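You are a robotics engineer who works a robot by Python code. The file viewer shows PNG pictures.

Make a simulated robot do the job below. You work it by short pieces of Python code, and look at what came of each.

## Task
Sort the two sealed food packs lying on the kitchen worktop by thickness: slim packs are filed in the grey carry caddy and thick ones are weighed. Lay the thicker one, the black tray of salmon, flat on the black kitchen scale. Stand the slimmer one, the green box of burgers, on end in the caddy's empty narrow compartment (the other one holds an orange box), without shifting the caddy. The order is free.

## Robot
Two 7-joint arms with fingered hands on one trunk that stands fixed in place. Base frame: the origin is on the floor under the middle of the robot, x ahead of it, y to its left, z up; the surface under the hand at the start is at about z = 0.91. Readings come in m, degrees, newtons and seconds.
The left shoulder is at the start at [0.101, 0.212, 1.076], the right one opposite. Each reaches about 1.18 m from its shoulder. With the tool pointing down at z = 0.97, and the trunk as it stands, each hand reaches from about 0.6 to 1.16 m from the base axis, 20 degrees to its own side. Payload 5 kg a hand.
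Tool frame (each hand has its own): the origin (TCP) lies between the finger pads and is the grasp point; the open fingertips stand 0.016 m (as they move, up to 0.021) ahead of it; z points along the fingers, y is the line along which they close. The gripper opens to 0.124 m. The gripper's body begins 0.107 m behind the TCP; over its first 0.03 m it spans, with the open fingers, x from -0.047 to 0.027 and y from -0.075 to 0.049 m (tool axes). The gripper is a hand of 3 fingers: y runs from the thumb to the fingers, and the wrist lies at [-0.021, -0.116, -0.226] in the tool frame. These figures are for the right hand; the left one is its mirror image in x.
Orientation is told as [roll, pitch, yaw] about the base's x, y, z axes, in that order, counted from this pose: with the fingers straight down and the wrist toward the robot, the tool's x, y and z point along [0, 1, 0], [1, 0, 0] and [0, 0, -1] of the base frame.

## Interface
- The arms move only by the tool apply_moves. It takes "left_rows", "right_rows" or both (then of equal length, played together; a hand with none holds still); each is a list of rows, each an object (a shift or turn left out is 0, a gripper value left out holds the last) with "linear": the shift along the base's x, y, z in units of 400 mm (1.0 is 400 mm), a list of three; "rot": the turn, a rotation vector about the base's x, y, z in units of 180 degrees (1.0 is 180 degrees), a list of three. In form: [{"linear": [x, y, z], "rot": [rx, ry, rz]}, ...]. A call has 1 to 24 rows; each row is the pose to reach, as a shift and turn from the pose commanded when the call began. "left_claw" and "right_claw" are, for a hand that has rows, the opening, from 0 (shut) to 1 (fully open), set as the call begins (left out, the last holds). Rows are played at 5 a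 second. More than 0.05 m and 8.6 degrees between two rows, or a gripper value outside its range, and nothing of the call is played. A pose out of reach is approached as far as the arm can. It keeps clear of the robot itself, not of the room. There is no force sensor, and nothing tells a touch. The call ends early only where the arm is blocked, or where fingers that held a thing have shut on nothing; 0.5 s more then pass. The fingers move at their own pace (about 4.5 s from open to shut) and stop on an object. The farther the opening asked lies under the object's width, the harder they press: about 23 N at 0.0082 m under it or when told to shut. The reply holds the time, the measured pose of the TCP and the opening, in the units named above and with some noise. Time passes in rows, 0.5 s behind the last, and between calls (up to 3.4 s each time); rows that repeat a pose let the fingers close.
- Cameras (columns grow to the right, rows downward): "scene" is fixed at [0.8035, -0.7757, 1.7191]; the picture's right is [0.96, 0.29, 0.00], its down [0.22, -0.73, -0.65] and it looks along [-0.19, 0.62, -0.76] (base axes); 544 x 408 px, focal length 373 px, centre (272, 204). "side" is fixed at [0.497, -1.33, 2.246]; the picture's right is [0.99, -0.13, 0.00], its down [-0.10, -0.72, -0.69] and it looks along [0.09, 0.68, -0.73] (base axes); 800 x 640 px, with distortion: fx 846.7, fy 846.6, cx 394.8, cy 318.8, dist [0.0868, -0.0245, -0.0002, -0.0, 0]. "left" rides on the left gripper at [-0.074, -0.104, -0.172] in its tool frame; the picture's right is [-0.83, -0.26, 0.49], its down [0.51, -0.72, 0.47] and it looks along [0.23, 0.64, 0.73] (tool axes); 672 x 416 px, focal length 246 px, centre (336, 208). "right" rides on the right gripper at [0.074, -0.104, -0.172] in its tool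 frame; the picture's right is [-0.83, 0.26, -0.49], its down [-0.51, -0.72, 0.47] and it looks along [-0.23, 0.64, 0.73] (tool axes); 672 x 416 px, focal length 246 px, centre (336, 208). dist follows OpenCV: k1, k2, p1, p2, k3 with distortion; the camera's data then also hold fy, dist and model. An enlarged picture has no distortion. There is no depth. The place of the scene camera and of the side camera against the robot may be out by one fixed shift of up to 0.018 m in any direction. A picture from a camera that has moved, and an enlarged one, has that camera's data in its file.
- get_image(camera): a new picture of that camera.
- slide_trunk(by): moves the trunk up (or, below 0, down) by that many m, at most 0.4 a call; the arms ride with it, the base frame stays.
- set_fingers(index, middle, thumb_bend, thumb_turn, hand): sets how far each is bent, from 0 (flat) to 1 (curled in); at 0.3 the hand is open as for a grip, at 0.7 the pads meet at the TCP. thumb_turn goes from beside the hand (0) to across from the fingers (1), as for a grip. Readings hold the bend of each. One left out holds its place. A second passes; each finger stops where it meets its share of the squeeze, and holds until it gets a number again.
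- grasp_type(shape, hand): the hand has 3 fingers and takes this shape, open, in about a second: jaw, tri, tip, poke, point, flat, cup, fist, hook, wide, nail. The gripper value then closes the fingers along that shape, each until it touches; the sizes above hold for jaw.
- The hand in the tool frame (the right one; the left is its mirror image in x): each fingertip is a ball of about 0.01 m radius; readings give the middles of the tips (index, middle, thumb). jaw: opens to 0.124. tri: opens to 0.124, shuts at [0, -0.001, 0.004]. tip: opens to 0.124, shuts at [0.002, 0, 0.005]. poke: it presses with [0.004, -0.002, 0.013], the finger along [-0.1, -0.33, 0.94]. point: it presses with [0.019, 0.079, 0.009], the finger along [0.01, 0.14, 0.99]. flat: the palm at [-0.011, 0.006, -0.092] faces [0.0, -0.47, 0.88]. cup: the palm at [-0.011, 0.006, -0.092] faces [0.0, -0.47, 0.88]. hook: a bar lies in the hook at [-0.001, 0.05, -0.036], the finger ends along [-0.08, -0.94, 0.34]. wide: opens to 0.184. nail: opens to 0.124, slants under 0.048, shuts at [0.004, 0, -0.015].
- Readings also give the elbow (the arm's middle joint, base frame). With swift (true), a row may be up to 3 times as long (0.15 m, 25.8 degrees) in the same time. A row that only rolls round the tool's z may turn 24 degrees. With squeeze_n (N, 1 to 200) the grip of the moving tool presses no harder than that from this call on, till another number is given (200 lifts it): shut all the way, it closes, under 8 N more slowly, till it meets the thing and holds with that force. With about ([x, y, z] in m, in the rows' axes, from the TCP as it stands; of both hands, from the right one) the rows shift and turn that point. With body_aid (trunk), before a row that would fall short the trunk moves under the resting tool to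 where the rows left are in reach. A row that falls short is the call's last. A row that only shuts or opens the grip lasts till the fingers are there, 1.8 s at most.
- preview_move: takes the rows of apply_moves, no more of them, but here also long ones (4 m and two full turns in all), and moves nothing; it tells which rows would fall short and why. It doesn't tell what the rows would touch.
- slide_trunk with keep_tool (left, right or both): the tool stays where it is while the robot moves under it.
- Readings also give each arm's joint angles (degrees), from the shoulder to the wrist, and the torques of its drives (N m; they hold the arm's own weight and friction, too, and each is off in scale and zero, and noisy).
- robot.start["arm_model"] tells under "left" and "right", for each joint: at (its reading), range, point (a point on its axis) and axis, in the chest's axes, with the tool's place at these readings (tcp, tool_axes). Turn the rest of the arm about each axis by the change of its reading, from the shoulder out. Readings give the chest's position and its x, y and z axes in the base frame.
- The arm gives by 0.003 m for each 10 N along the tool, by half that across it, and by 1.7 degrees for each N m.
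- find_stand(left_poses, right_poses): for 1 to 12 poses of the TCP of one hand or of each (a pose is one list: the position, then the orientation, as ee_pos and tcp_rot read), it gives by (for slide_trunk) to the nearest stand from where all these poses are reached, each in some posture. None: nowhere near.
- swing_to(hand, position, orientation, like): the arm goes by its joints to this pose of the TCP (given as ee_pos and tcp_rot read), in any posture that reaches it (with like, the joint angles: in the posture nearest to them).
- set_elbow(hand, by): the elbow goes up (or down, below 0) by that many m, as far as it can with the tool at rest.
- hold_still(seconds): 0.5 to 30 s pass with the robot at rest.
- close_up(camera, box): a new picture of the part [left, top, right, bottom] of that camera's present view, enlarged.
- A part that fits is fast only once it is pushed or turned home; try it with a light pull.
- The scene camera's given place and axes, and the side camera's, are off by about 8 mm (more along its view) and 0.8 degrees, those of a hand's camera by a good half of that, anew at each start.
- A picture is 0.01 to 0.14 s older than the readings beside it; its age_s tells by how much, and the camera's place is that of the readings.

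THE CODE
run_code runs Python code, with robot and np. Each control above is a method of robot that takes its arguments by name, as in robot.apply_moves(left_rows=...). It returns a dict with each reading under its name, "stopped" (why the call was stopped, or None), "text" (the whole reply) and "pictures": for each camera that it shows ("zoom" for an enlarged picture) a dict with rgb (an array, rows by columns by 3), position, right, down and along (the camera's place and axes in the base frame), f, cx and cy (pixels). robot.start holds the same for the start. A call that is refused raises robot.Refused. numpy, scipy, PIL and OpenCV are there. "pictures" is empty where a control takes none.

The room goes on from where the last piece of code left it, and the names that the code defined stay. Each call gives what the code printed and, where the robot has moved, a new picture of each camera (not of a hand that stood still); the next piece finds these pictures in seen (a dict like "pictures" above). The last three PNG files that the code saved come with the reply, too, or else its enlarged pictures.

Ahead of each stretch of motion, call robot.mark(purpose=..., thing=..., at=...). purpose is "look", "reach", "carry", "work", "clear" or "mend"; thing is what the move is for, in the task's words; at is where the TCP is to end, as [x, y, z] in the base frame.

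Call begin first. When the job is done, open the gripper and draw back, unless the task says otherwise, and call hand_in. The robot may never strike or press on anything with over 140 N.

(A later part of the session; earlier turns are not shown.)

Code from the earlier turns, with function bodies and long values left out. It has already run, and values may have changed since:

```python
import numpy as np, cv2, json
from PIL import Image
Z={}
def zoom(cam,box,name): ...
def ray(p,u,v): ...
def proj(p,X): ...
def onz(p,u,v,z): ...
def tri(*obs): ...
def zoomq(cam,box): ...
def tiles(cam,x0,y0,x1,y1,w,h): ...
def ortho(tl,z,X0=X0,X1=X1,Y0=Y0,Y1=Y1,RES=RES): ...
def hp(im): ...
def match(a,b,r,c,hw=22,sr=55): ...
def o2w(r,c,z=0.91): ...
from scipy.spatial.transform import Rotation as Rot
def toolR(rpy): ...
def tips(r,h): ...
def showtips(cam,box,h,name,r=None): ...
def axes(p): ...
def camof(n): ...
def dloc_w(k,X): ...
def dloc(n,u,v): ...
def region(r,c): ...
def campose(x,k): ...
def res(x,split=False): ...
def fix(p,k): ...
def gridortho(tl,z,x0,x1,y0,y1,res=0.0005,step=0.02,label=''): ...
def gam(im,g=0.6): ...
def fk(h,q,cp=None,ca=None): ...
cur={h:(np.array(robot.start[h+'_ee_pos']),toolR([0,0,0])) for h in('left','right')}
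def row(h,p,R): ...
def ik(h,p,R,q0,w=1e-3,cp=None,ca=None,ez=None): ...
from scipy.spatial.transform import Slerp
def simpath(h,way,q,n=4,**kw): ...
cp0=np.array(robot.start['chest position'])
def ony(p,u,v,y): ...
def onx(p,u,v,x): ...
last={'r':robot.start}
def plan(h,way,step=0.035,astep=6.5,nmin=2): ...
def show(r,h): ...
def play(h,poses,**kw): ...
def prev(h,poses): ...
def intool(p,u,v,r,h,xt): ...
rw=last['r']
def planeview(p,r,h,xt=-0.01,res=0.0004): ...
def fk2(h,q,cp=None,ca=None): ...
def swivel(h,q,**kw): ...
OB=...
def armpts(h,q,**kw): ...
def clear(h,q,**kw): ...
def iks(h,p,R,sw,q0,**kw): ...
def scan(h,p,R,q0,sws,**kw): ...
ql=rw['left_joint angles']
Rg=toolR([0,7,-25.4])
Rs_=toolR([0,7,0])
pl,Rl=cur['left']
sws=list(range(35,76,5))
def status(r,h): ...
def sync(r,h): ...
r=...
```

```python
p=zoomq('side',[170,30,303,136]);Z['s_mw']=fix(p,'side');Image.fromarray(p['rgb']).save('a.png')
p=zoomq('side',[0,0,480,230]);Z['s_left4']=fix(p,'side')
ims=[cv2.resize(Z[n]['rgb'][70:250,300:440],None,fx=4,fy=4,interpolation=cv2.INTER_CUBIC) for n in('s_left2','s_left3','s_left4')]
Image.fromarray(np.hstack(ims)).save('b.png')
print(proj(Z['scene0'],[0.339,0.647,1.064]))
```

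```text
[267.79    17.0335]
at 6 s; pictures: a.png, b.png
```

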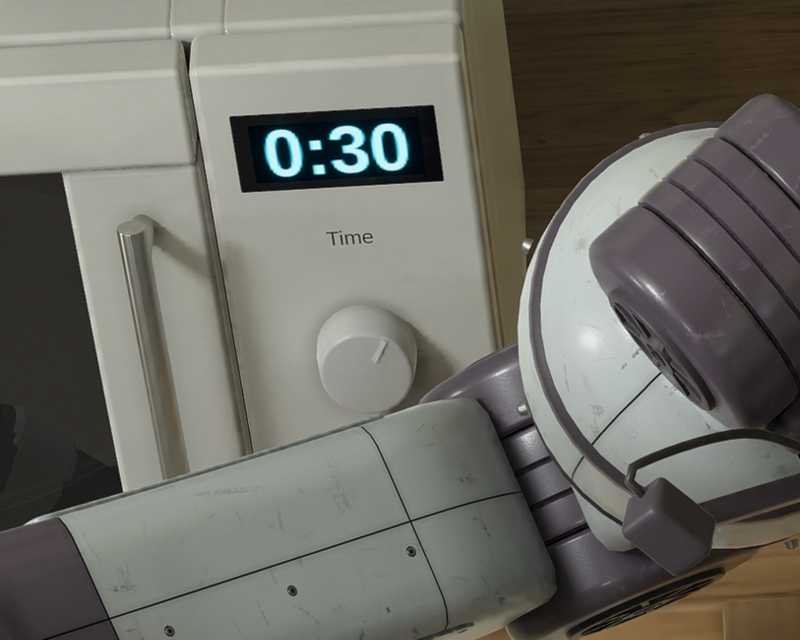

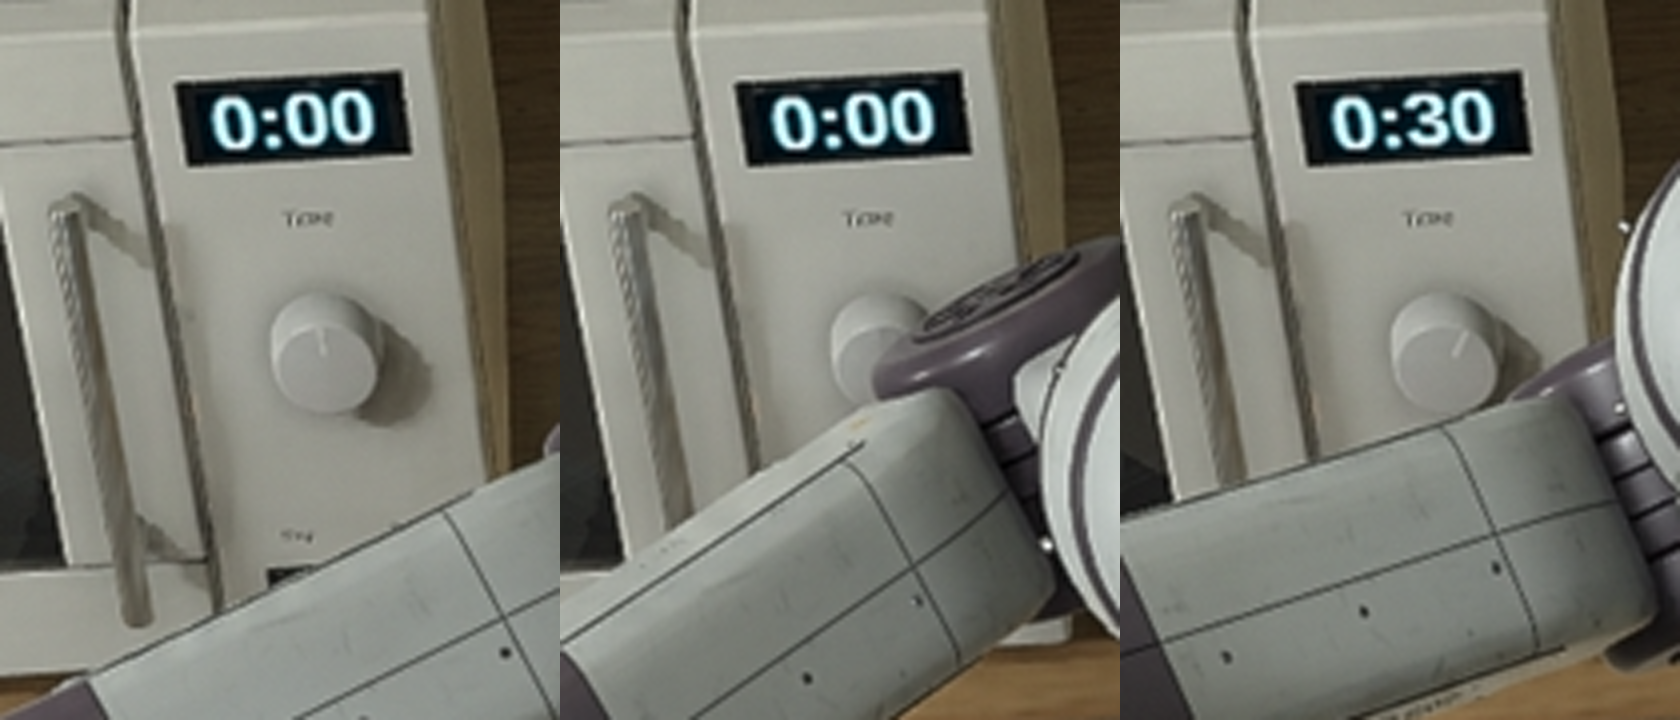

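```python
r6=last['r']
def chest(dz):
    # extrapolated chest pose for a slide from the start
    a=np.radians(36.66-48*dz);return np.array([0.0853-0.178*dz,0,1.0875+0.93*dz]),np.array([[np.cos(a),0,-np.sin(a)],[0,1,0],[np.sin(a),0,np.cos(a)]])
def ckw(dz): c=chest(dz);return dict(cp=c[0],ca=c[1])
q=np.array(robot.start['right_joint angles'])
for t in np.linspace(0,0.1,8): q,e,P=ik('right',np.array([0.568,-0.497,1.145]),toolR([0,0,0]),q,**ckw(t))
print(np.round(q,1),swivel('right',q,**ckw(0.1)),r6['right_joint angles'])
sync(r6,'left');pl,Rl=cur['left']
for sw0 in (55.8,47):
    q=iks('left',pl,Rl,sw0,r6['left_joint angles'],**ckw(0.1))
    for t in np.linspace(0.1,0.28,7):
        q,e,P=ik('left',pl,Rl,q,**ckw(t));print(round(t,2),np.round(q),round(swivel('left',q,**ckw(t)),1),np.round(P[3],3),clear('left',q,**ckw(t)))
```

```text
[ 60.5 111.9 -15.3 120.6  98.3 -58.8  26.9] 98.66263729824239 [60.4, 111.9, -15.3, 120.7, 98.2, -58.8, 27.0]
0.1 [ 102.   44.  -37.  129.   71. -106.   45.] 55.8 [0.433 0.528 1.076] [(0.041, 'mwk', 'elbow'), (0.05, 'mixh', 'fore')]
0.13 [  98.   45.  -38.  130.   68. -104.   44.] 57.2 [0.416 0.535 1.089] [(0.036, 'mwk', 'elbow'), (0.043, 'mw', 'elbow')]
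0.16 [  94.   46.  -40.  130.   66. -101.   44.] 58.5 [0.4   0.542 1.104] [(0.035, 'mw', 'elbow'), (0.044, 'mwk', 'elbow')]
0.19 [ 90.  47. -41. 131.  63. -98.  43.] 59.8 [0.384 0.548 1.12 ] [(0.031, 'mw', 'elbow'), (0.044, 'mwk', 'elbow')]
0.22 [ 86.  48. -43. 131.  61. -95.  43.] 61.1 [0.368 0.553 1.136] [(0.027, 'mw', 'elbow'), (0.041, 'mwk', 'elbow')]
0.25 [ 82.  49. -44. 131.  58. -92.  42.] 62.3 [0.353 0.557 1.154] [(0.023, 'mw', 'elbow'), (0.049, 'mwk', 'elbow')]
0.28 [ 78.  50. -46. 130.  56. -89.  42.] 63.5 [0.338 0.56  1.173] [(0.02, 'mw', 'elbow'), (0.045, 'mwh', 'elbow')]
0.1 [  97.   38.  -29.  129.   66. -114.   42.] 47.0 [0.451 0.489 1.032] [(0.034, 'top', 'elbow'), (0.044, 'mixh', 'fore')]
0.13 [  92.   39.  -30.  130.   64. -111.   41.] 48.3 [0.432 0.497 1.043] [(0.051, 'top', 'elbow'), (0.052, 'mixh', 'fore')]
0.16 [  88.   40.  -31.  130.   62. -108.   40.] 49.6 [0.414 0.505 1.056] [(0.053, 'mwk', 'elbow'), (0.057, 'mixh', 'fore')]
0.19 [  83.   41.  -32.  131.   59. -105.   39.] 50.9 [0.395 0.512 1.07 ] [(0.042, 'mwk', 'elbow'), (0.062, 'mw', 'elbow')]
0.22 [  79.   42.  -34.  131.   57. -102.   39.] 52.2 [0.376 0.518 1.085] [(0.037, 'mwk', 'elbow'), (0.056, 'mw', 'elbow')]
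0.25 [ 75.  43. -35. 131.  55. -99.  38.] 53.4 [0.357 0.524 1.102] [(0.044, 'mwk', 'elbow'), (0.051, 'mw', 'elbow')]
0.28 [ 71.  44. -36. 130.  52. -96.  37.] 54.6 [0.339 0.528 1.119] [(0.043, 'mwh', 'elbow'), (0.048, 'mw', 'elbow')]
at 6 s; pictures: none, as the robot has not moved
```

```python
robot.mark(purpose='mend',thing='black tray of salmon (elbow clear of the microwave)',at=[0.607,0.135,1.133])
r=robot.set_elbow(hand='left',by=-0.03);last['r']=r;show(r,'left');status(r,'left')
if r['stopped'] is None and r['left_elbow'][1]<0.52:
    r=robot.slide_trunk(by=0.18,keep_tool='both');last['r']=r;show(r,'left');status(r,'left');show(r,'right');status(r,'right')
print(r['text'][-260:])
```

```text
t 7.1 stopped None
   ee_pos [0.6075, 0.1354, 1.1331]
   tcp_rot [0.3, 0.0, -21.9]
   opening 0.1838
   shape wide
   bend [0.15, 0.16, 0.0, 1.0]
   fingertips [[-0.0091, 0.1012, -0.0185], [0.0161, 0.1019, -0.018], [0.0, -0.1025, -0.0186]]
   joint angles [98.0, 39.9, -31.4, 128.9, 68.0, -111.2, 42.9]
   joint torques [38.13, 1.68, 10.04, -3.69, -0.71, 1.6, -0.15]
   elbow [0.4447, 0.5055, 1.0421]
   chest [0.0678, -0.0001, 1.1806] [0.8493, 0.0003, -0.5279]
   swivel 49.8 clear [(0.047, 'mixh', 'fore'), (0.048, 'top', 'elbow')]
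t 10.5 stopped None
   ee_pos [0.6072, 0.1348, 1.1315]
   tcp_rot [0.4, 0.1, -21.7]
   opening 0.1838
   shape wide
   bend [0.15, 0.16, 0.0, 1.0]
   fingertips [[-0.0091, 0.1012, -0.0185], [0.0161, 0.1019, -0.018], [0.0, -0.1025, -0.0186]]
   joint angles [62.7, 46.5, -43.6, 125.5, 52.1, -88.8, 37.4]
   joint torques [35.61, 6.25, 12.89, 2.23, -0.54, 1.67, -0.12]
   elbow [0.3083, 0.5417, 1.1647]
   chest [0.0009, -0.0008, 1.3664] [0.9802, 0.0001, -0.1983]
   swivel 60.1 clear [(0.037, 'mw', 'elbow'), (0.045, 'mwh', 'upper')]
t 10.5 stopped None
   ee_pos [0.5681, -0.4975, 1.1436]
   tcp_rot [0.0, 0.0, 0.0]
   opening 0.1238
   shape jaw
   bend [0.3, 0.3, 0.3, 0.97]
   fingertips [[0.0091, 0.0712, 0.0038], [-0.0167, 0.0718, 0.0049], [0.0, -0.0721, 0.0018]]
   joint angles [40.4, 93.1, -29.8, 119.1, 72.4, -56.0, 33.9]
   joint torques [18.04, 30.84, 16.85, 0.39, -0.09, 1.08, -0.23]
   elbow [0.0419, -0.6886, 1.3833]
   chest [0.0009, -0.0008, 1.3664] [0.9802, 0.0001, -0.1983]
   swivel 92.7 clear [(0.284, 'cab', 'wrist'), (0.386, 'sill', 'wrist')]
ques: [18.04, 30.84, 16.85, 0.39, -0.09, 1.08, -0.23]
right_elbow: [0.0419, -0.6886, 1.3833]
trunk travel left (down, up): [-0.545, 0.019]
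chest position: [0.0009, -0.0008, 1.3664]
chest axes: [[0.9802, 0.0001, -0.1983], [0.0, 1.0, 0.0], [0.1983, 0.0, 0.9802]]
at 10 s; pictures: scene, side
```

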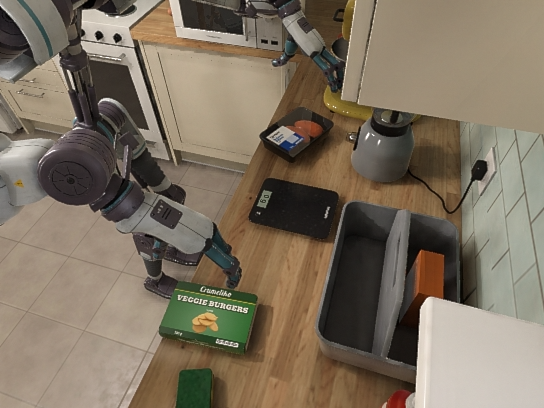

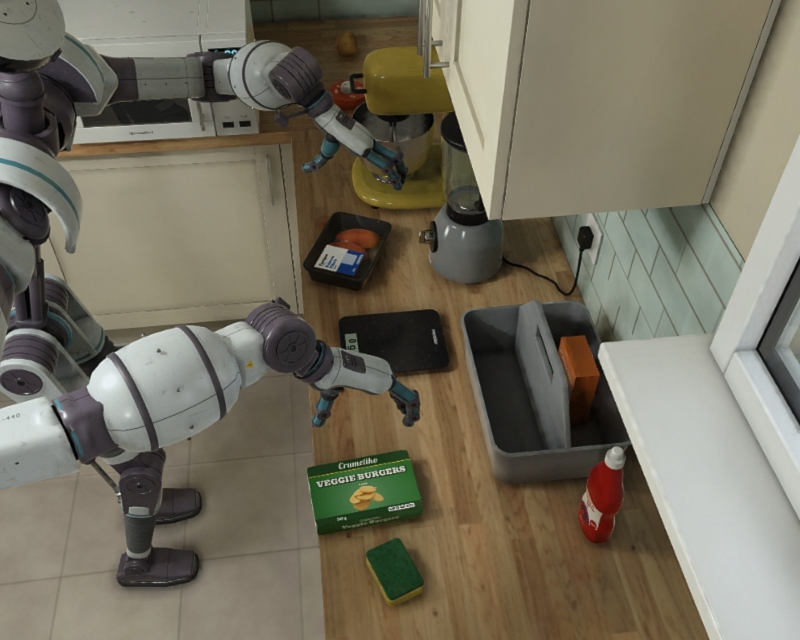

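```python
r=last['r'];KW=dict(cp=r['chest position'],ca=r['chest axes']);sync(r,'left');pl,Rl=cur['left'];ql=r['left_joint angles']
scan('left',pl,Rl,ql,range(60,20,-5),**KW)
def sim(h,way,q,n=5,**kw):
    q=np.array(q,float);p0,Rr,_=fk(h,q,**kw)
    for p1,R1 in way:
        sl=Slerp([0,1],Rot.from_matrix([Rr,R1]));cl=[]
        for t in np.linspace(0,1,n+1)[1:]:
            q,e,P=ik(h,p0+(np.array(p1)-p0)*t,sl(t).as_matrix(),q,**kw);cl.append(clear(h,q,**kw)[0])
        print(np.round(p1,3),np.round(q).astype(int),'err',round(e,3),'sw',round(swivel(h,q,**kw)),'el',np.round(P[3],2),'wr',np.round(P[5],2),min(cl))
        p0,Rr=np.array(p1),R1
    return q
for sw in (32,40):
    print(sw);q=iks('left',pl,Rl,sw,ql,**KW)
    sim('left',[([0.585,0.143,1.02],Rg),([0.585,0.143,0.937],Rg),([0.585,0.143,0.99],Rg),([0.656,-0.142,0.99],Rs_),([0.656,-0.142,0.955],Rs_),([0.656,-0.142,1.02],Rs_)],q,**KW)
```

```text
sw 60 [ 62  46 -44 125  52 -89  37]     [0.307 0.541 1.164] [(0.038, 'mw', 'elbow'), (0.045, 'mwh', 'upper')]
  sw 55 [ 59  43 -38 125  50 -92  34]     [0.306 0.522 1.135] [(0.032, 'mwh', 'elbow'), (0.054, 'mw', 'elbow')]
  sw 50 [ 55  40 -33 125  48 -96  31]     [0.305 0.502 1.108] [(0.045, 'mwh', 'elbow'), (0.062, 'mwk', 'elbow')]
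  sw 45 [ 52  36 -29 125  45 -99  28]     [0.304 0.479 1.083] [(0.065, 'mwh', 'elbow'), (0.071, 'mwk', 'elbow')]
  sw 40 [  50   32  -25  125   43 -102   25]     [0.303 0.454 1.06 ] [(0.089, 'mwh', 'elbow'), (0.091, 'mixh', 'fore')]
  sw 35 [  48   28  -22  125   40 -105   21]     [0.302 0.426 1.039] [(0.094, 'mixh', 'fore'), (0.115, 'mwh', 'elbow')]
  sw 30 [  46   24  -18  125   37 -108   18]     [0.301 0.398 1.021] [(0.098, 'mixh', 'fore'), (0.136, 'top', 'elbow')]
  sw 25 [  45   20  -15  125   33 -111   14]     [0.3   0.368 1.005] [(0.102, 'mixh', 'fore'), (0.133, 'top', 'elbow')]
32
[0.585 0.143 1.02 ] [  38   28  -22  123   38 -101   14] err 0.0 sw 35 el [0.24 0.43 0.99] wr [0.52 0.2  1.26] (0.097, 'mixh', 'fore')
[0.585 0.143 0.937] [ 31  29 -24 119  33 -91  12] err 0.0 sw 36 el [0.2  0.43 0.97] wr [0.52 0.2  1.17] (0.099, 'mixb', 'wrist')
[0.585 0.143 0.99 ] [ 35  29 -23 122  36 -97  13] err 0.0 sw 36 el [0.22 0.43 0.99] wr [0.52 0.2  1.23] (0.102, 'mixh', 'wrist')
[ 0.656 -0.142  0.99 ] [  49   -2  -42   99    4 -105   43] err 0.0 sw 23 el [0.33 0.17 1.  ] wr [ 0.57 -0.12  1.23] (0.086, 'top', 'fore')
[ 0.656 -0.142  0.955] [  47   -1  -43   97    3 -102   43] err 0.0 sw 23 el [0.32 0.18 0.99] wr [ 0.57 -0.12  1.19] (0.071, 'top', 'fore')
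[ 0.656 -0.142  1.02 ] [  51   -2  -41  100    5 -108   42] err 0.0 sw 23 el [0.34 0.17 1.01] wr [ 0.57 -0.12  1.26] (0.078, 'top', 'fore')
40
[0.585 0.143 1.02 ] [ 41  35 -28 123  42 -96  20] err 0.0 sw 43 el [0.25 0.47 1.03] wr [0.52 0.2  1.26] (0.069, 'mwh', 'elbow')
[0.585 0.143 0.937] [ 35  35 -30 119  37 -87  18] err 0.0 sw 44 el [0.21 0.47 1.01] wr [0.52 0.2  1.17] (0.068, 'mwh', 'elbow')
[0.585 0.143 0.99 ] [ 39  35 -29 122  40 -93  19] err 0.0 sw 44 el [0.23 0.47 1.02] wr [0.52 0.2  1.23] (0.068, 'mwh', 'elbow')
[ 0.656 -0.142  0.99 ] [  52    2  -47   99   10 -104   48] err 0.0 sw 30 el [0.35 0.2  1.02] wr [ 0.57 -0.12  1.23] (0.095, 'top', 'fore')
[ 0.656 -0.142  0.955] [  50    3  -48   97    8 -101   49] err 0.0 sw 30 el [0.34 0.21 1.  ] wr [ 0.57 -0.12  1.19] (0.078, 'top', 'fore')
[ 0.656 -0.142  1.02 ] [  54    1  -46  100   10 -107   48] err 0.0 sw 30 el [0.36 0.2  1.03] wr [ 0.57 -0.12  1.26] (0.085, 'top', 'fore')
at 10 s; pictures: none, as the robot has not moved
```

```python
r=robot.set_elbow(hand='left',by=-0.125);last['r']=r;show(r,'left');status(r,'left')
sync(r,'left')
Ct=np.array([0.5937,0.1387,0]);ut=np.array([np.cos(np.radians(25.4)),-np.sin(np.radians(25.4)),0]);ez=np.array([0,0,1.])
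if r['stopped'] is None and r['left_elbow'][1]<0.46:
    ps=plan('left',[(Ct-0.005*ut+0.99*ez,Rg)],step=0.03)
    if prev('left',ps):
        robot.mark(purpose='reach',thing='black tray of salmon',at=[0.58,0.145,0.937])
        r=play('left',ps);status(r,'left')
```

```text
t 12.1 stopped None
   ee_pos [0.6064, 0.1349, 1.1331]
   tcp_rot [0.4, 0.0, -21.7]
   opening 0.1838
   shape wide
   bend [0.15, 0.16, 0.0, 1.0]
   fingertips [[-0.0091, 0.1012, -0.0185], [0.0161, 0.1019, -0.018], [0.0, -0.1025, -0.0186]]
   joint angles [48.4, 28.9, -22.0, 125.5, 40.5, -105.0, 21.9]
   joint torques [36.5, 4.35, 8.08, 4.54, -0.37, 1.71, -0.13]
   elbow [0.3051, 0.4319, 1.0425]
   chest [-0.0002, 0.0006, 1.3657] [0.9805, -0.0001, -0.1964]
   swivel 35.7 clear [(0.094, 'mixh', 'fore'), (0.11, 'mwh', 'elbow')]
every row is in reach
left fingertips at the last pose, as now bent (base frame): [[0.678, 0.089, 0.997], [0.69, 0.111, 0.996], [0.5, 0.184, 1.022]]
t 14.0 stopped None
   ee_pos [0.5904, 0.1409, 0.9902]
   tcp_rot [0.3, 6.9, -25.7]
   opening 0.1838
   shape wide
   bend [0.15, 0.16, 0.0, 1.0]
   fingertips [[-0.0091, 0.1012, -0.0185], [0.0161, 0.1019, -0.018], [0.0, -0.1025, -0.0186]]
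   joint angles [38.8, 33.8, -28.4, 120.9, 39.4, -93.5, 18.1]
   joint torques [32.44, 5.84, 9.63, 8.18, -0.17, 1.74, -0.12]
   elbow [0.2399, 0.4642, 1.0145]
   chest [-0.0001, 0.0005, 1.3658] [0.9806, 0.0, -0.1961]
   rows 7 cmd [0.5892 0.1408 0.99  ]
   swivel 42.6 clear [(0.074, 'mwh', 'elbow'), (0.097, 'mixh', 'fore')]
at 14 s; pictures: scene, left, side
```

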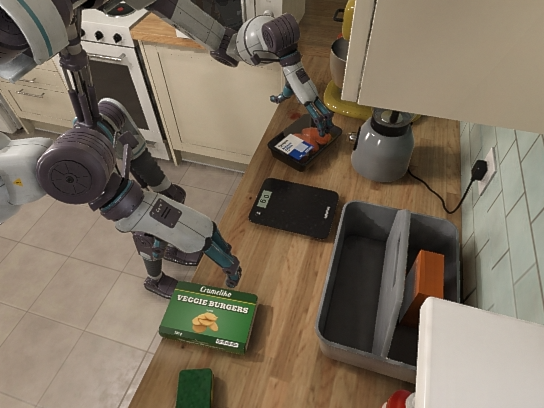

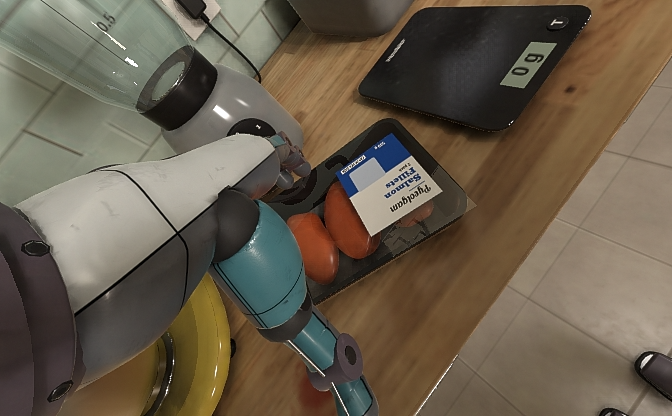

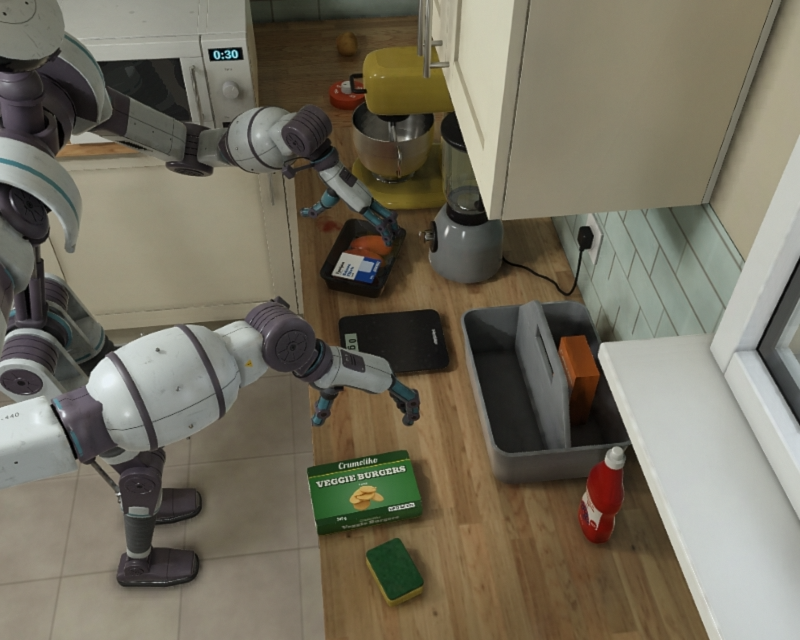

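```python
def zf(cam,box,name=None):
    p=fix(zoomq(cam,box),cam)
    if name: Z[name]=p
    return p
a=zf('side',[290,185,440,305],'s_tray3');b=zf('scene',[250,95,362,179],'c_tray3');c=zf('left',[200,100,540,310],'l_tray3')
Image.fromarray(np.hstack([gam(gridortho([p],0.9575,0.50,0.76,-0.03,0.26)) for p in(a,b,c)])).save('a.png')
Image.fromarray(a['rgb']).save('b.png');Image.fromarray(gam(c['rgb'])).save('c.png')
```

```text
at 14 s; pictures: a.png, b.png, c.png
```

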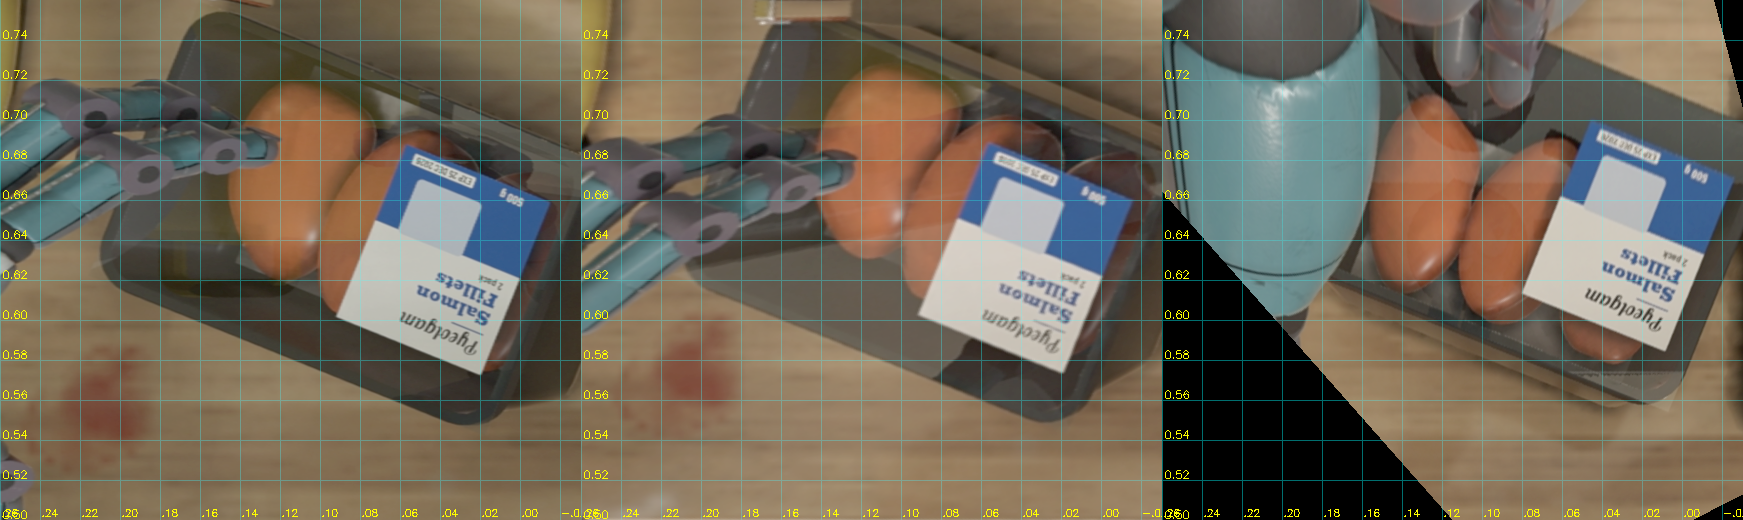

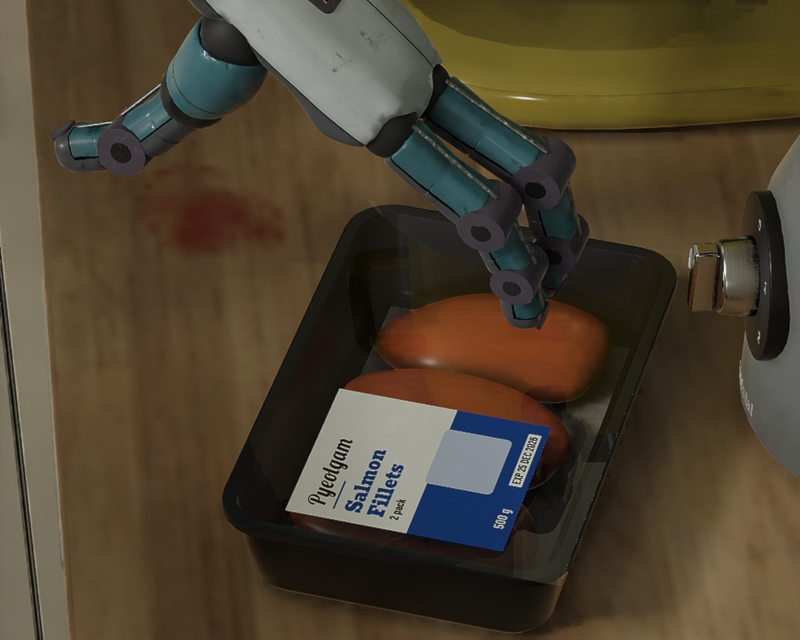

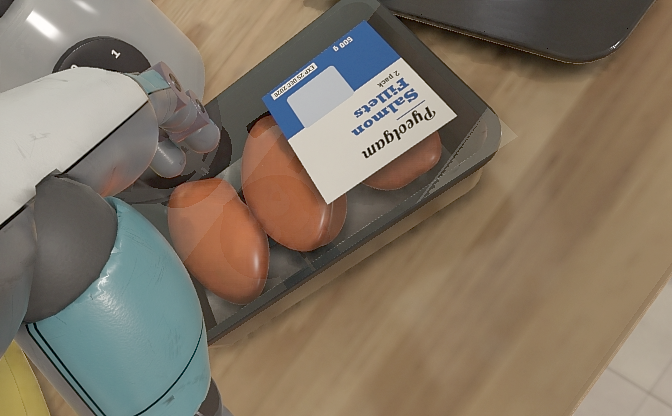

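```python
print([p['age_s'] for p in (a,b,c)])
r=robot.hold_still(seconds=1.0);last['r']=r;show(r,'left')
a=zf('side',[300,195,450,315],'s_tray4');b=zf('scene',[255,100,367,184],'c_tray4');c=zf('left',[200,80,540,290],'l_tray4')
Image.fromarray(np.hstack([gam(gridortho([p],0.9575,0.53,0.83,-0.08,0.22)) for p in(a,b,c)])).save('a.png')
Image.fromarray(a['rgb']).save('b.png');Image.fromarray(gam(b['rgb'])).save('c.png')
```

```text
[0.123, 0.116, 0.032]
t 15.5 stopped None
   ee_pos [0.5904, 0.1406, 0.9905]
   tcp_rot [0.3, 6.9, -25.7]
   opening 0.1838
   shape wide
   bend [0.15, 0.16, 0.0, 1.0]
   fingertips [[-0.0091, 0.1012, -0.0185], [0.0161, 0.1019, -0.018], [0.0, -0.1025, -0.0186]]
   joint angles [38.8, 33.8, -28.4, 120.9, 39.4, -93.5, 18.1]
   joint torques [32.52, 6.23, 9.68, 7.99, -0.11, 1.63, -0.14]
   elbow [0.2399, 0.4642, 1.0145]
   chest [0.0, 0.0003, 1.3658] [0.9806, 0.0, -0.1963]
at 15 s; pictures: scene, side, a.png, b.png, c.png
```

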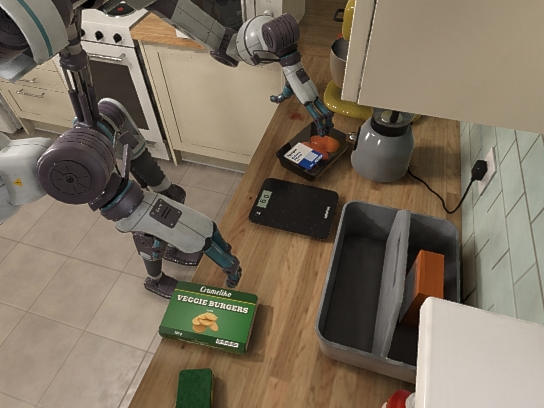

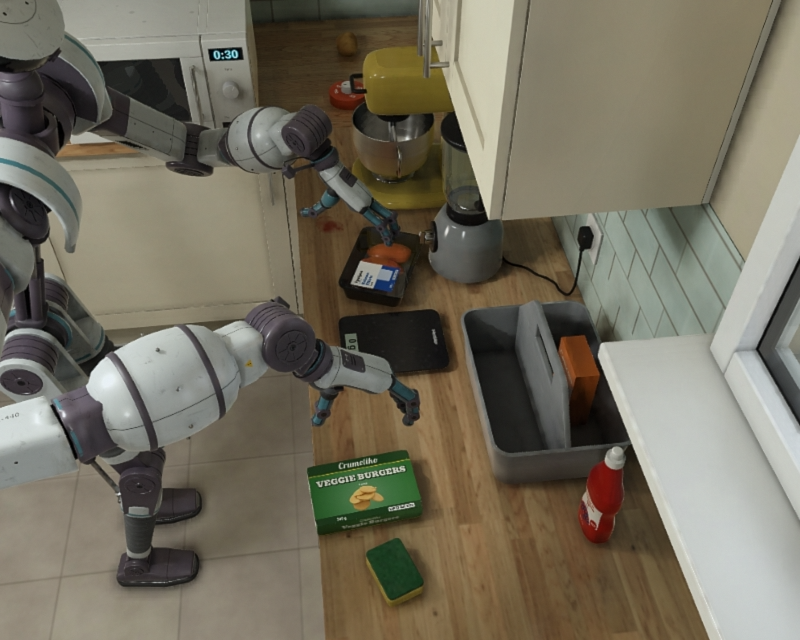

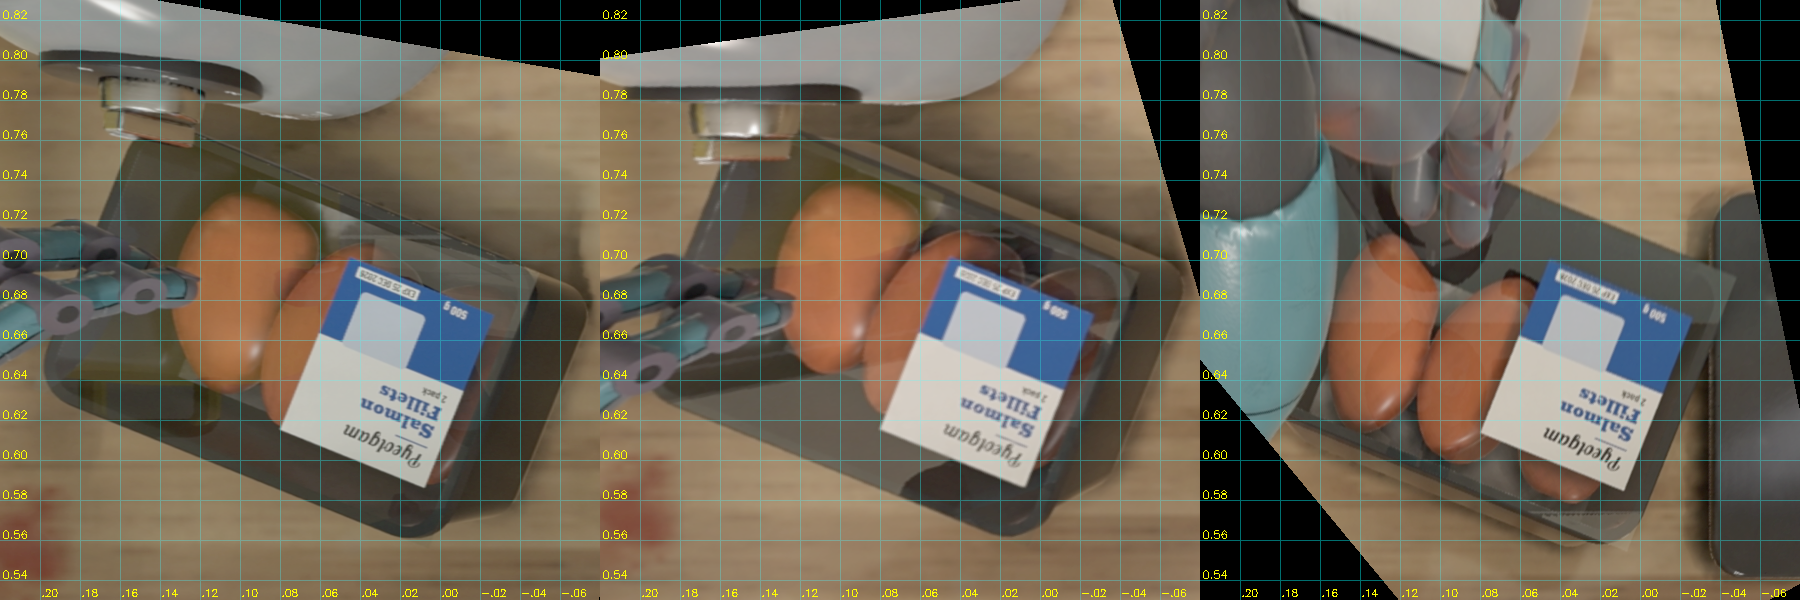

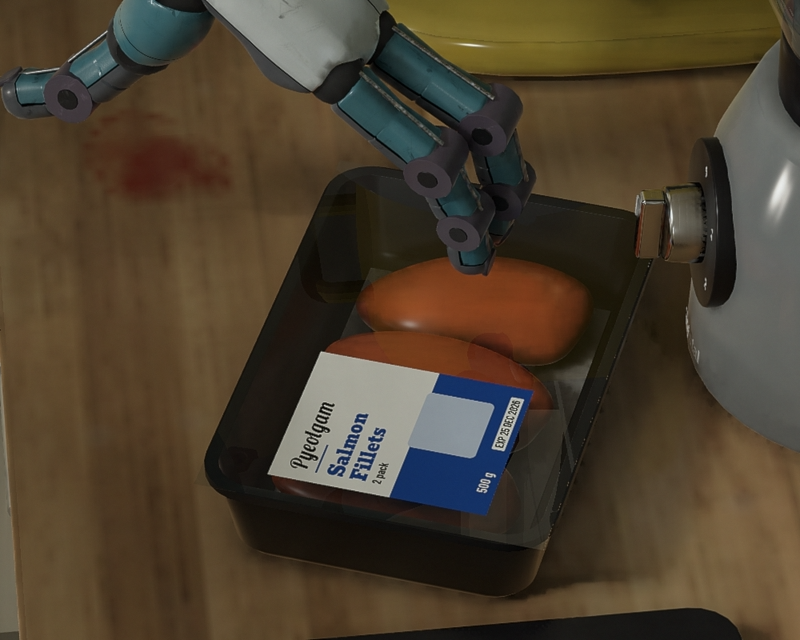

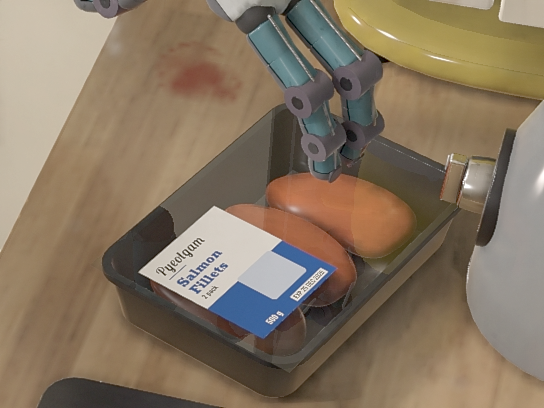

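```python
print('knob front',tri(('s_tray4',638,224),('c_tray4',445,178),('l_tips',420,141)))
print('dial centre',tri(('s_tray4',704,222),('c_tray4',497,187),('l_tips',410,117)))
print('knob top',tri(('s_tray4',639,192),('c_tray4',448,155),('l_tips',410,126)))
print('knob bottom',tri(('s_tray4',638,256),('c_tray4',443,199),('l_tips',429,153)))
def trayout(C,yaw,z,L=0.2137,W=0.15,rc=0.018):
    u=np.array([np.cos(np.radians(yaw)),np.sin(np.radians(yaw)),0]);v=np.array([-u[1],u[0],0]);o=[]
    for k,(su,sv) in enumerate([(1,1),(-1,1),(-1,-1),(1,-1)]):
        for t in np.linspace(0,np.pi/2,5)+k*np.pi/2: o.append(np.array([C[0],C[1],z])+u*(su*(W/2-rc)+rc*np.cos(t))+v*(sv*(L/2-rc)+rc*np.sin(t)))
    return np.array(o)
def draw(p,*polys,g=0.7):
    im=gam(p['rgb'],g).copy()
    for P,col in zip(polys,[(255,0,0),(0,255,0),(0,200,255),(255,255,0),(255,0,255)]*5): cv2.polylines(im,[np.round((proj(p,P)-0.5)*16).astype(np.int32)],True,col,1,cv2.LINE_AA,4)
    return im
def circ(c,r): t=np.linspace(0,2*np.pi,40);return np.array(c)+r*np.stack([np.cos(t),np.sin(t),0*t],1)
Ct=np.array([0.664,0.0776,0]);yt=-21.7
polys=[trayout(Ct,yt,0.9575),trayout(Ct,yt,0.909,0.185,0.122,0.015),circ([0.853,0.115,0.925],0.085)]
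Image.fromarray(draw(Z['s_tray4'],*polys)).save('a.png');Image.fromarray(draw(Z['c_tray4'],*polys)).save('b.png')
Image.fromarray(np.vstack([draw(Z['l_tray4'],*polys),draw(Z['l_tips'],polys[2])])).save('c.png')
```

```text
knob front (array([0.7538, 0.1017, 0.9963]), [0.0009287980439997921, 0.0017029187619041568, 0.0024460180998468017])
dial centre (array([0.7826, 0.103 , 0.9931]), [0.0011524030471379467, 0.001678220189414597, 0.0008295093722141794])
knob top (array([0.7541, 0.0988, 1.0173]), [0.0020538029830631773, 0.0029224543186084097, 0.004813064271643689])
knob bottom (array([0.7539, 0.1036, 0.9768]), [0.00023737375446357555, 0.000177370476222783, 0.00039917582609340504])
at 15 s; pictures: a.png, b.png, c.png
```

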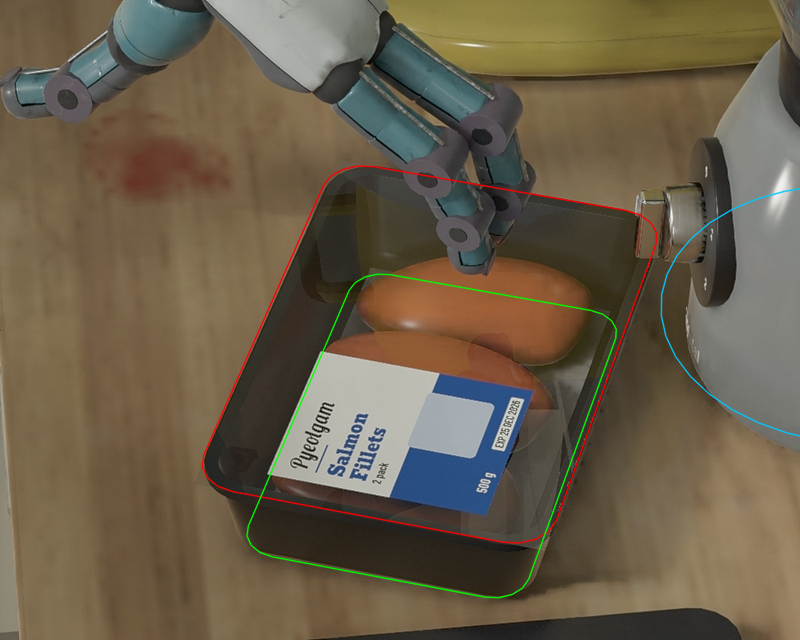

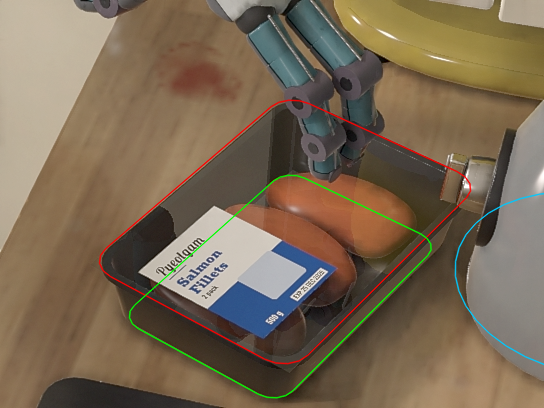

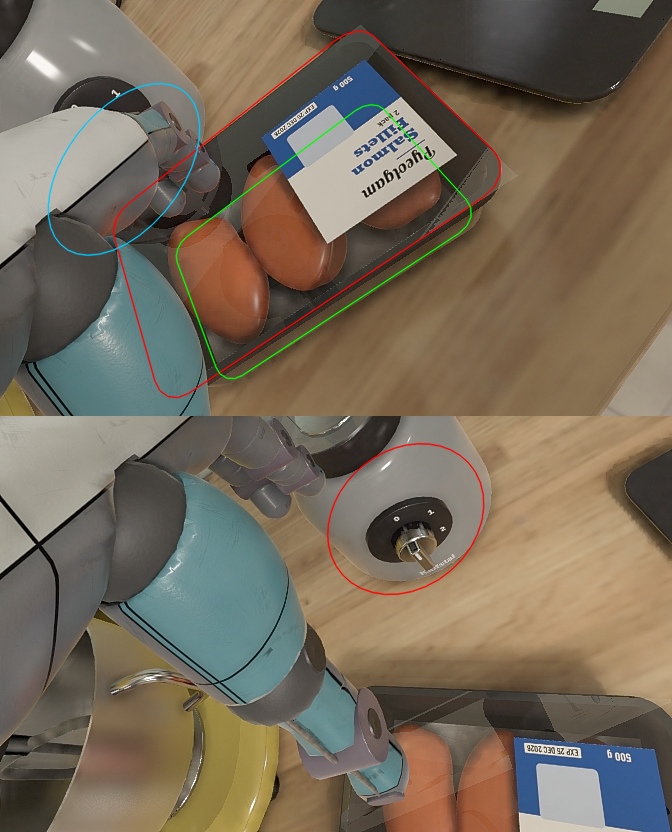

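```python
ut=np.array([np.cos(np.radians(yt)),np.sin(np.radians(yt)),0]);vt=np.array([-ut[1],ut[0],0])
Rg=toolR([-0.3,7,yt+0.2])
bias=np.array(r['left_ee_pos'])-cur['left'][0];print(bias)
G=Ct-0.003*vt-bias
way=[(G-0.045*ut-0.002*vt+0.988*ez,Rg),(G-0.010*ut+0.966*ez,Rg),(G-0.0155*ut+0.936*ez,Rg)]
sim('left',way,r['left_joint angles'],**KW)
ps=plan('left',way,step=0.018)
if prev('left',ps):
    robot.mark(purpose='reach',thing='black tray of salmon',at=[float(a) for a in way[-1][0]])
    r=play('left',ps);status(r,'left')
    a=zf('side',[310,195,450,307],'s_tray5');b=zf('scene',[258,100,370,184],'c_tray5');c=zf('left',[190,110,610,416],'l_tray5')
    Image.fromarray(draw(a,polys[0])).save('a.png');Image.fromarray(draw(b,polys[0])).save('b.png');Image.fromarray(draw(c,polys[0])).save('c.png')
```

```text
[ 0.0012 -0.0002  0.0005]
[0.619 0.09  0.987] [ 43  27 -32 116  34 -95  23] err 0.0 sw 39 el [0.27 0.41 1.01] wr [0.55 0.14 1.23] (0.085, 'mwh', 'elbow')
[0.652 0.079 0.965] [ 44  25 -34 110  32 -92  21] err 0.0 sw 39 el [0.28 0.4  1.01] wr [0.58 0.13 1.2 ] (0.079, 'mixb', 'fore')
[0.647 0.081 0.936] [ 42  26 -34 110  31 -89  21] err 0.0 sw 39 el [0.27 0.4  1.  ] wr [0.57 0.13 1.17] (0.079, 'mixb', 'fore')
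every row is in reach
left fingertips at the last pose, as now bent (base frame): [[0.74, 0.035, 0.943], [0.75, 0.058, 0.941], [0.555, 0.118, 0.967]]
t 17.8 stopped None
   ee_pos [0.6477, 0.0803, 0.9355]
   tcp_rot [0.0, 7.0, -21.7]
   opening 0.1838
   shape wide
   bend [0.15, 0.16, 0.0, 1.0]
   fingertips [[-0.0091, 0.1012, -0.0185], [0.0161, 0.1019, -0.018], [0.0, -0.1025, -0.0186]]
   joint angles [41.9, 25.8, -34.6, 109.5, 30.9, -88.9, 20.4]
   joint torques [36.05, 1.98, 9.54, 9.64, -0.17, 1.69, -0.14]
   elbow [0.2688, 0.4025, 0.9967]
   chest [0.0, 0.0003, 1.3658] [0.9805, 0.0, -0.1963]
   rows 10 cmd [0.6473 0.0808 0.9355]
   swivel 39.0 clear [(0.079, 'mixb', 'fore'), (0.084, 'top', 'fore')]
at 18 s; pictures: scene, left, side, a.png, b.png, c.png
```

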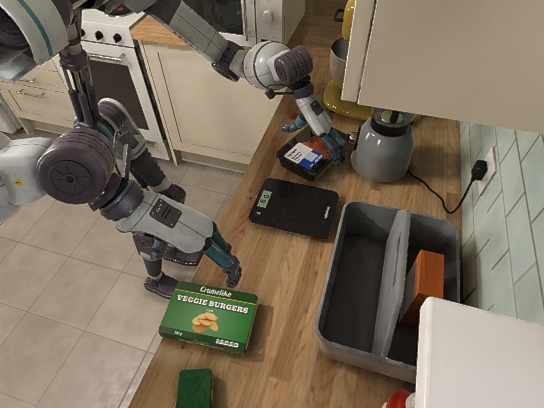

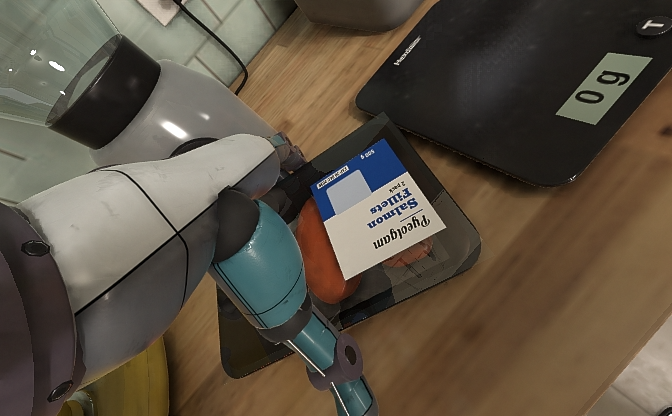

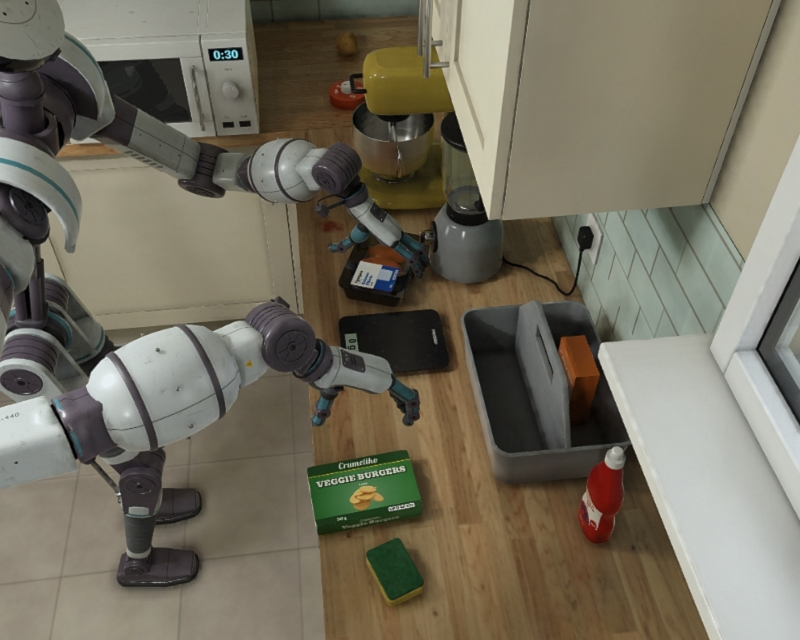

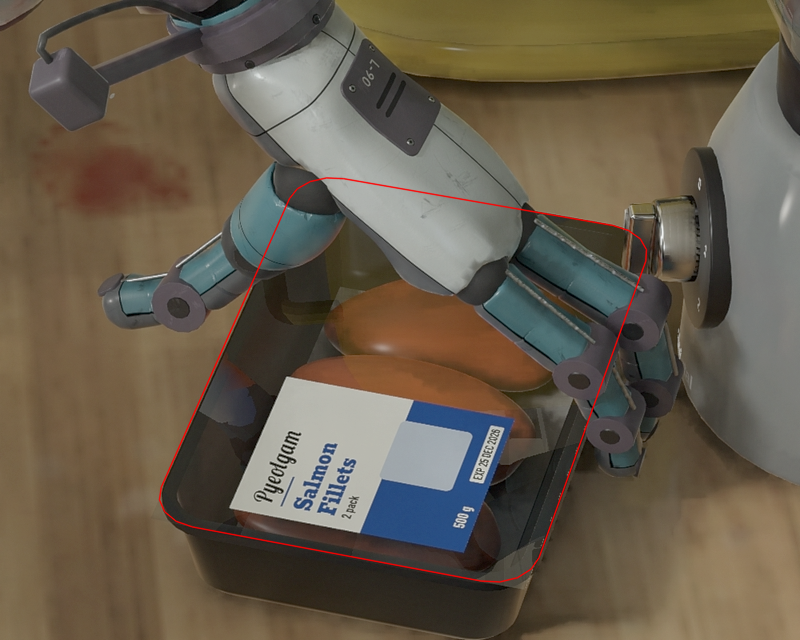

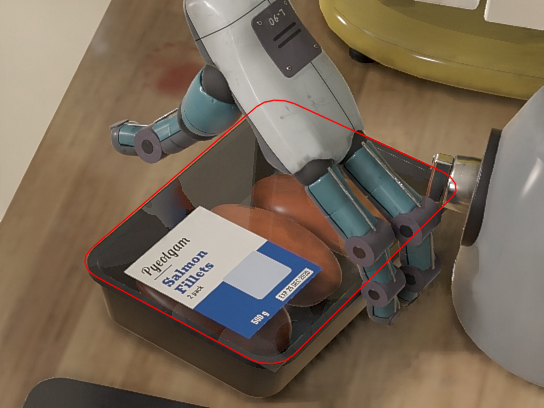

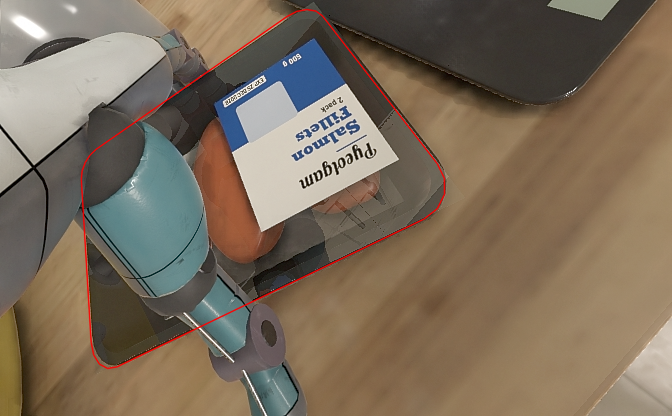

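```python
r=robot.set_fingers(thumb_bend=0.46,hand='left');last['r']=r;show(r,'left')
def look3(sb,cb,hb,h,polys=()):
    out=[]
    for cam,bx,f in(('side',sb,'a'),('scene',cb,'b'),(h,hb,'c')):
        if bx is None: continue
        p=zf(cam,bx,f);Image.fromarray(draw(p,*polys)).save(f+'.png');out.append(p)
    return out
look3([310,195,450,307],[258,100,370,184],[190,110,610,416],'left',[polys[0]]);
```

```text
t 19.1 stopped None
   ee_pos [0.6478, 0.0801, 0.9357]
   tcp_rot [-0.1, 7.1, -21.7]
   opening 0.1632
   shape fingers
   bend [0.14, 0.16, 0.29, 1.0]
   fingertips [[-0.0091, 0.1017, -0.0202], [0.0161, 0.1019, -0.018], [0.0247, -0.072, -0.0022]]
   joint angles [41.9, 25.8, -34.6, 109.5, 30.9, -89.0, 20.5]
   joint torques [35.85, 1.93, 9.29, 8.99, 0.0, 1.32, -0.19]
   elbow [0.2684, 0.4013, 0.9978]
   chest [0.0001, 0.0002, 1.3658] [0.9805, 0.0, -0.1963]
at 19 s; pictures: scene, left, side, a.png, b.png, c.png
```

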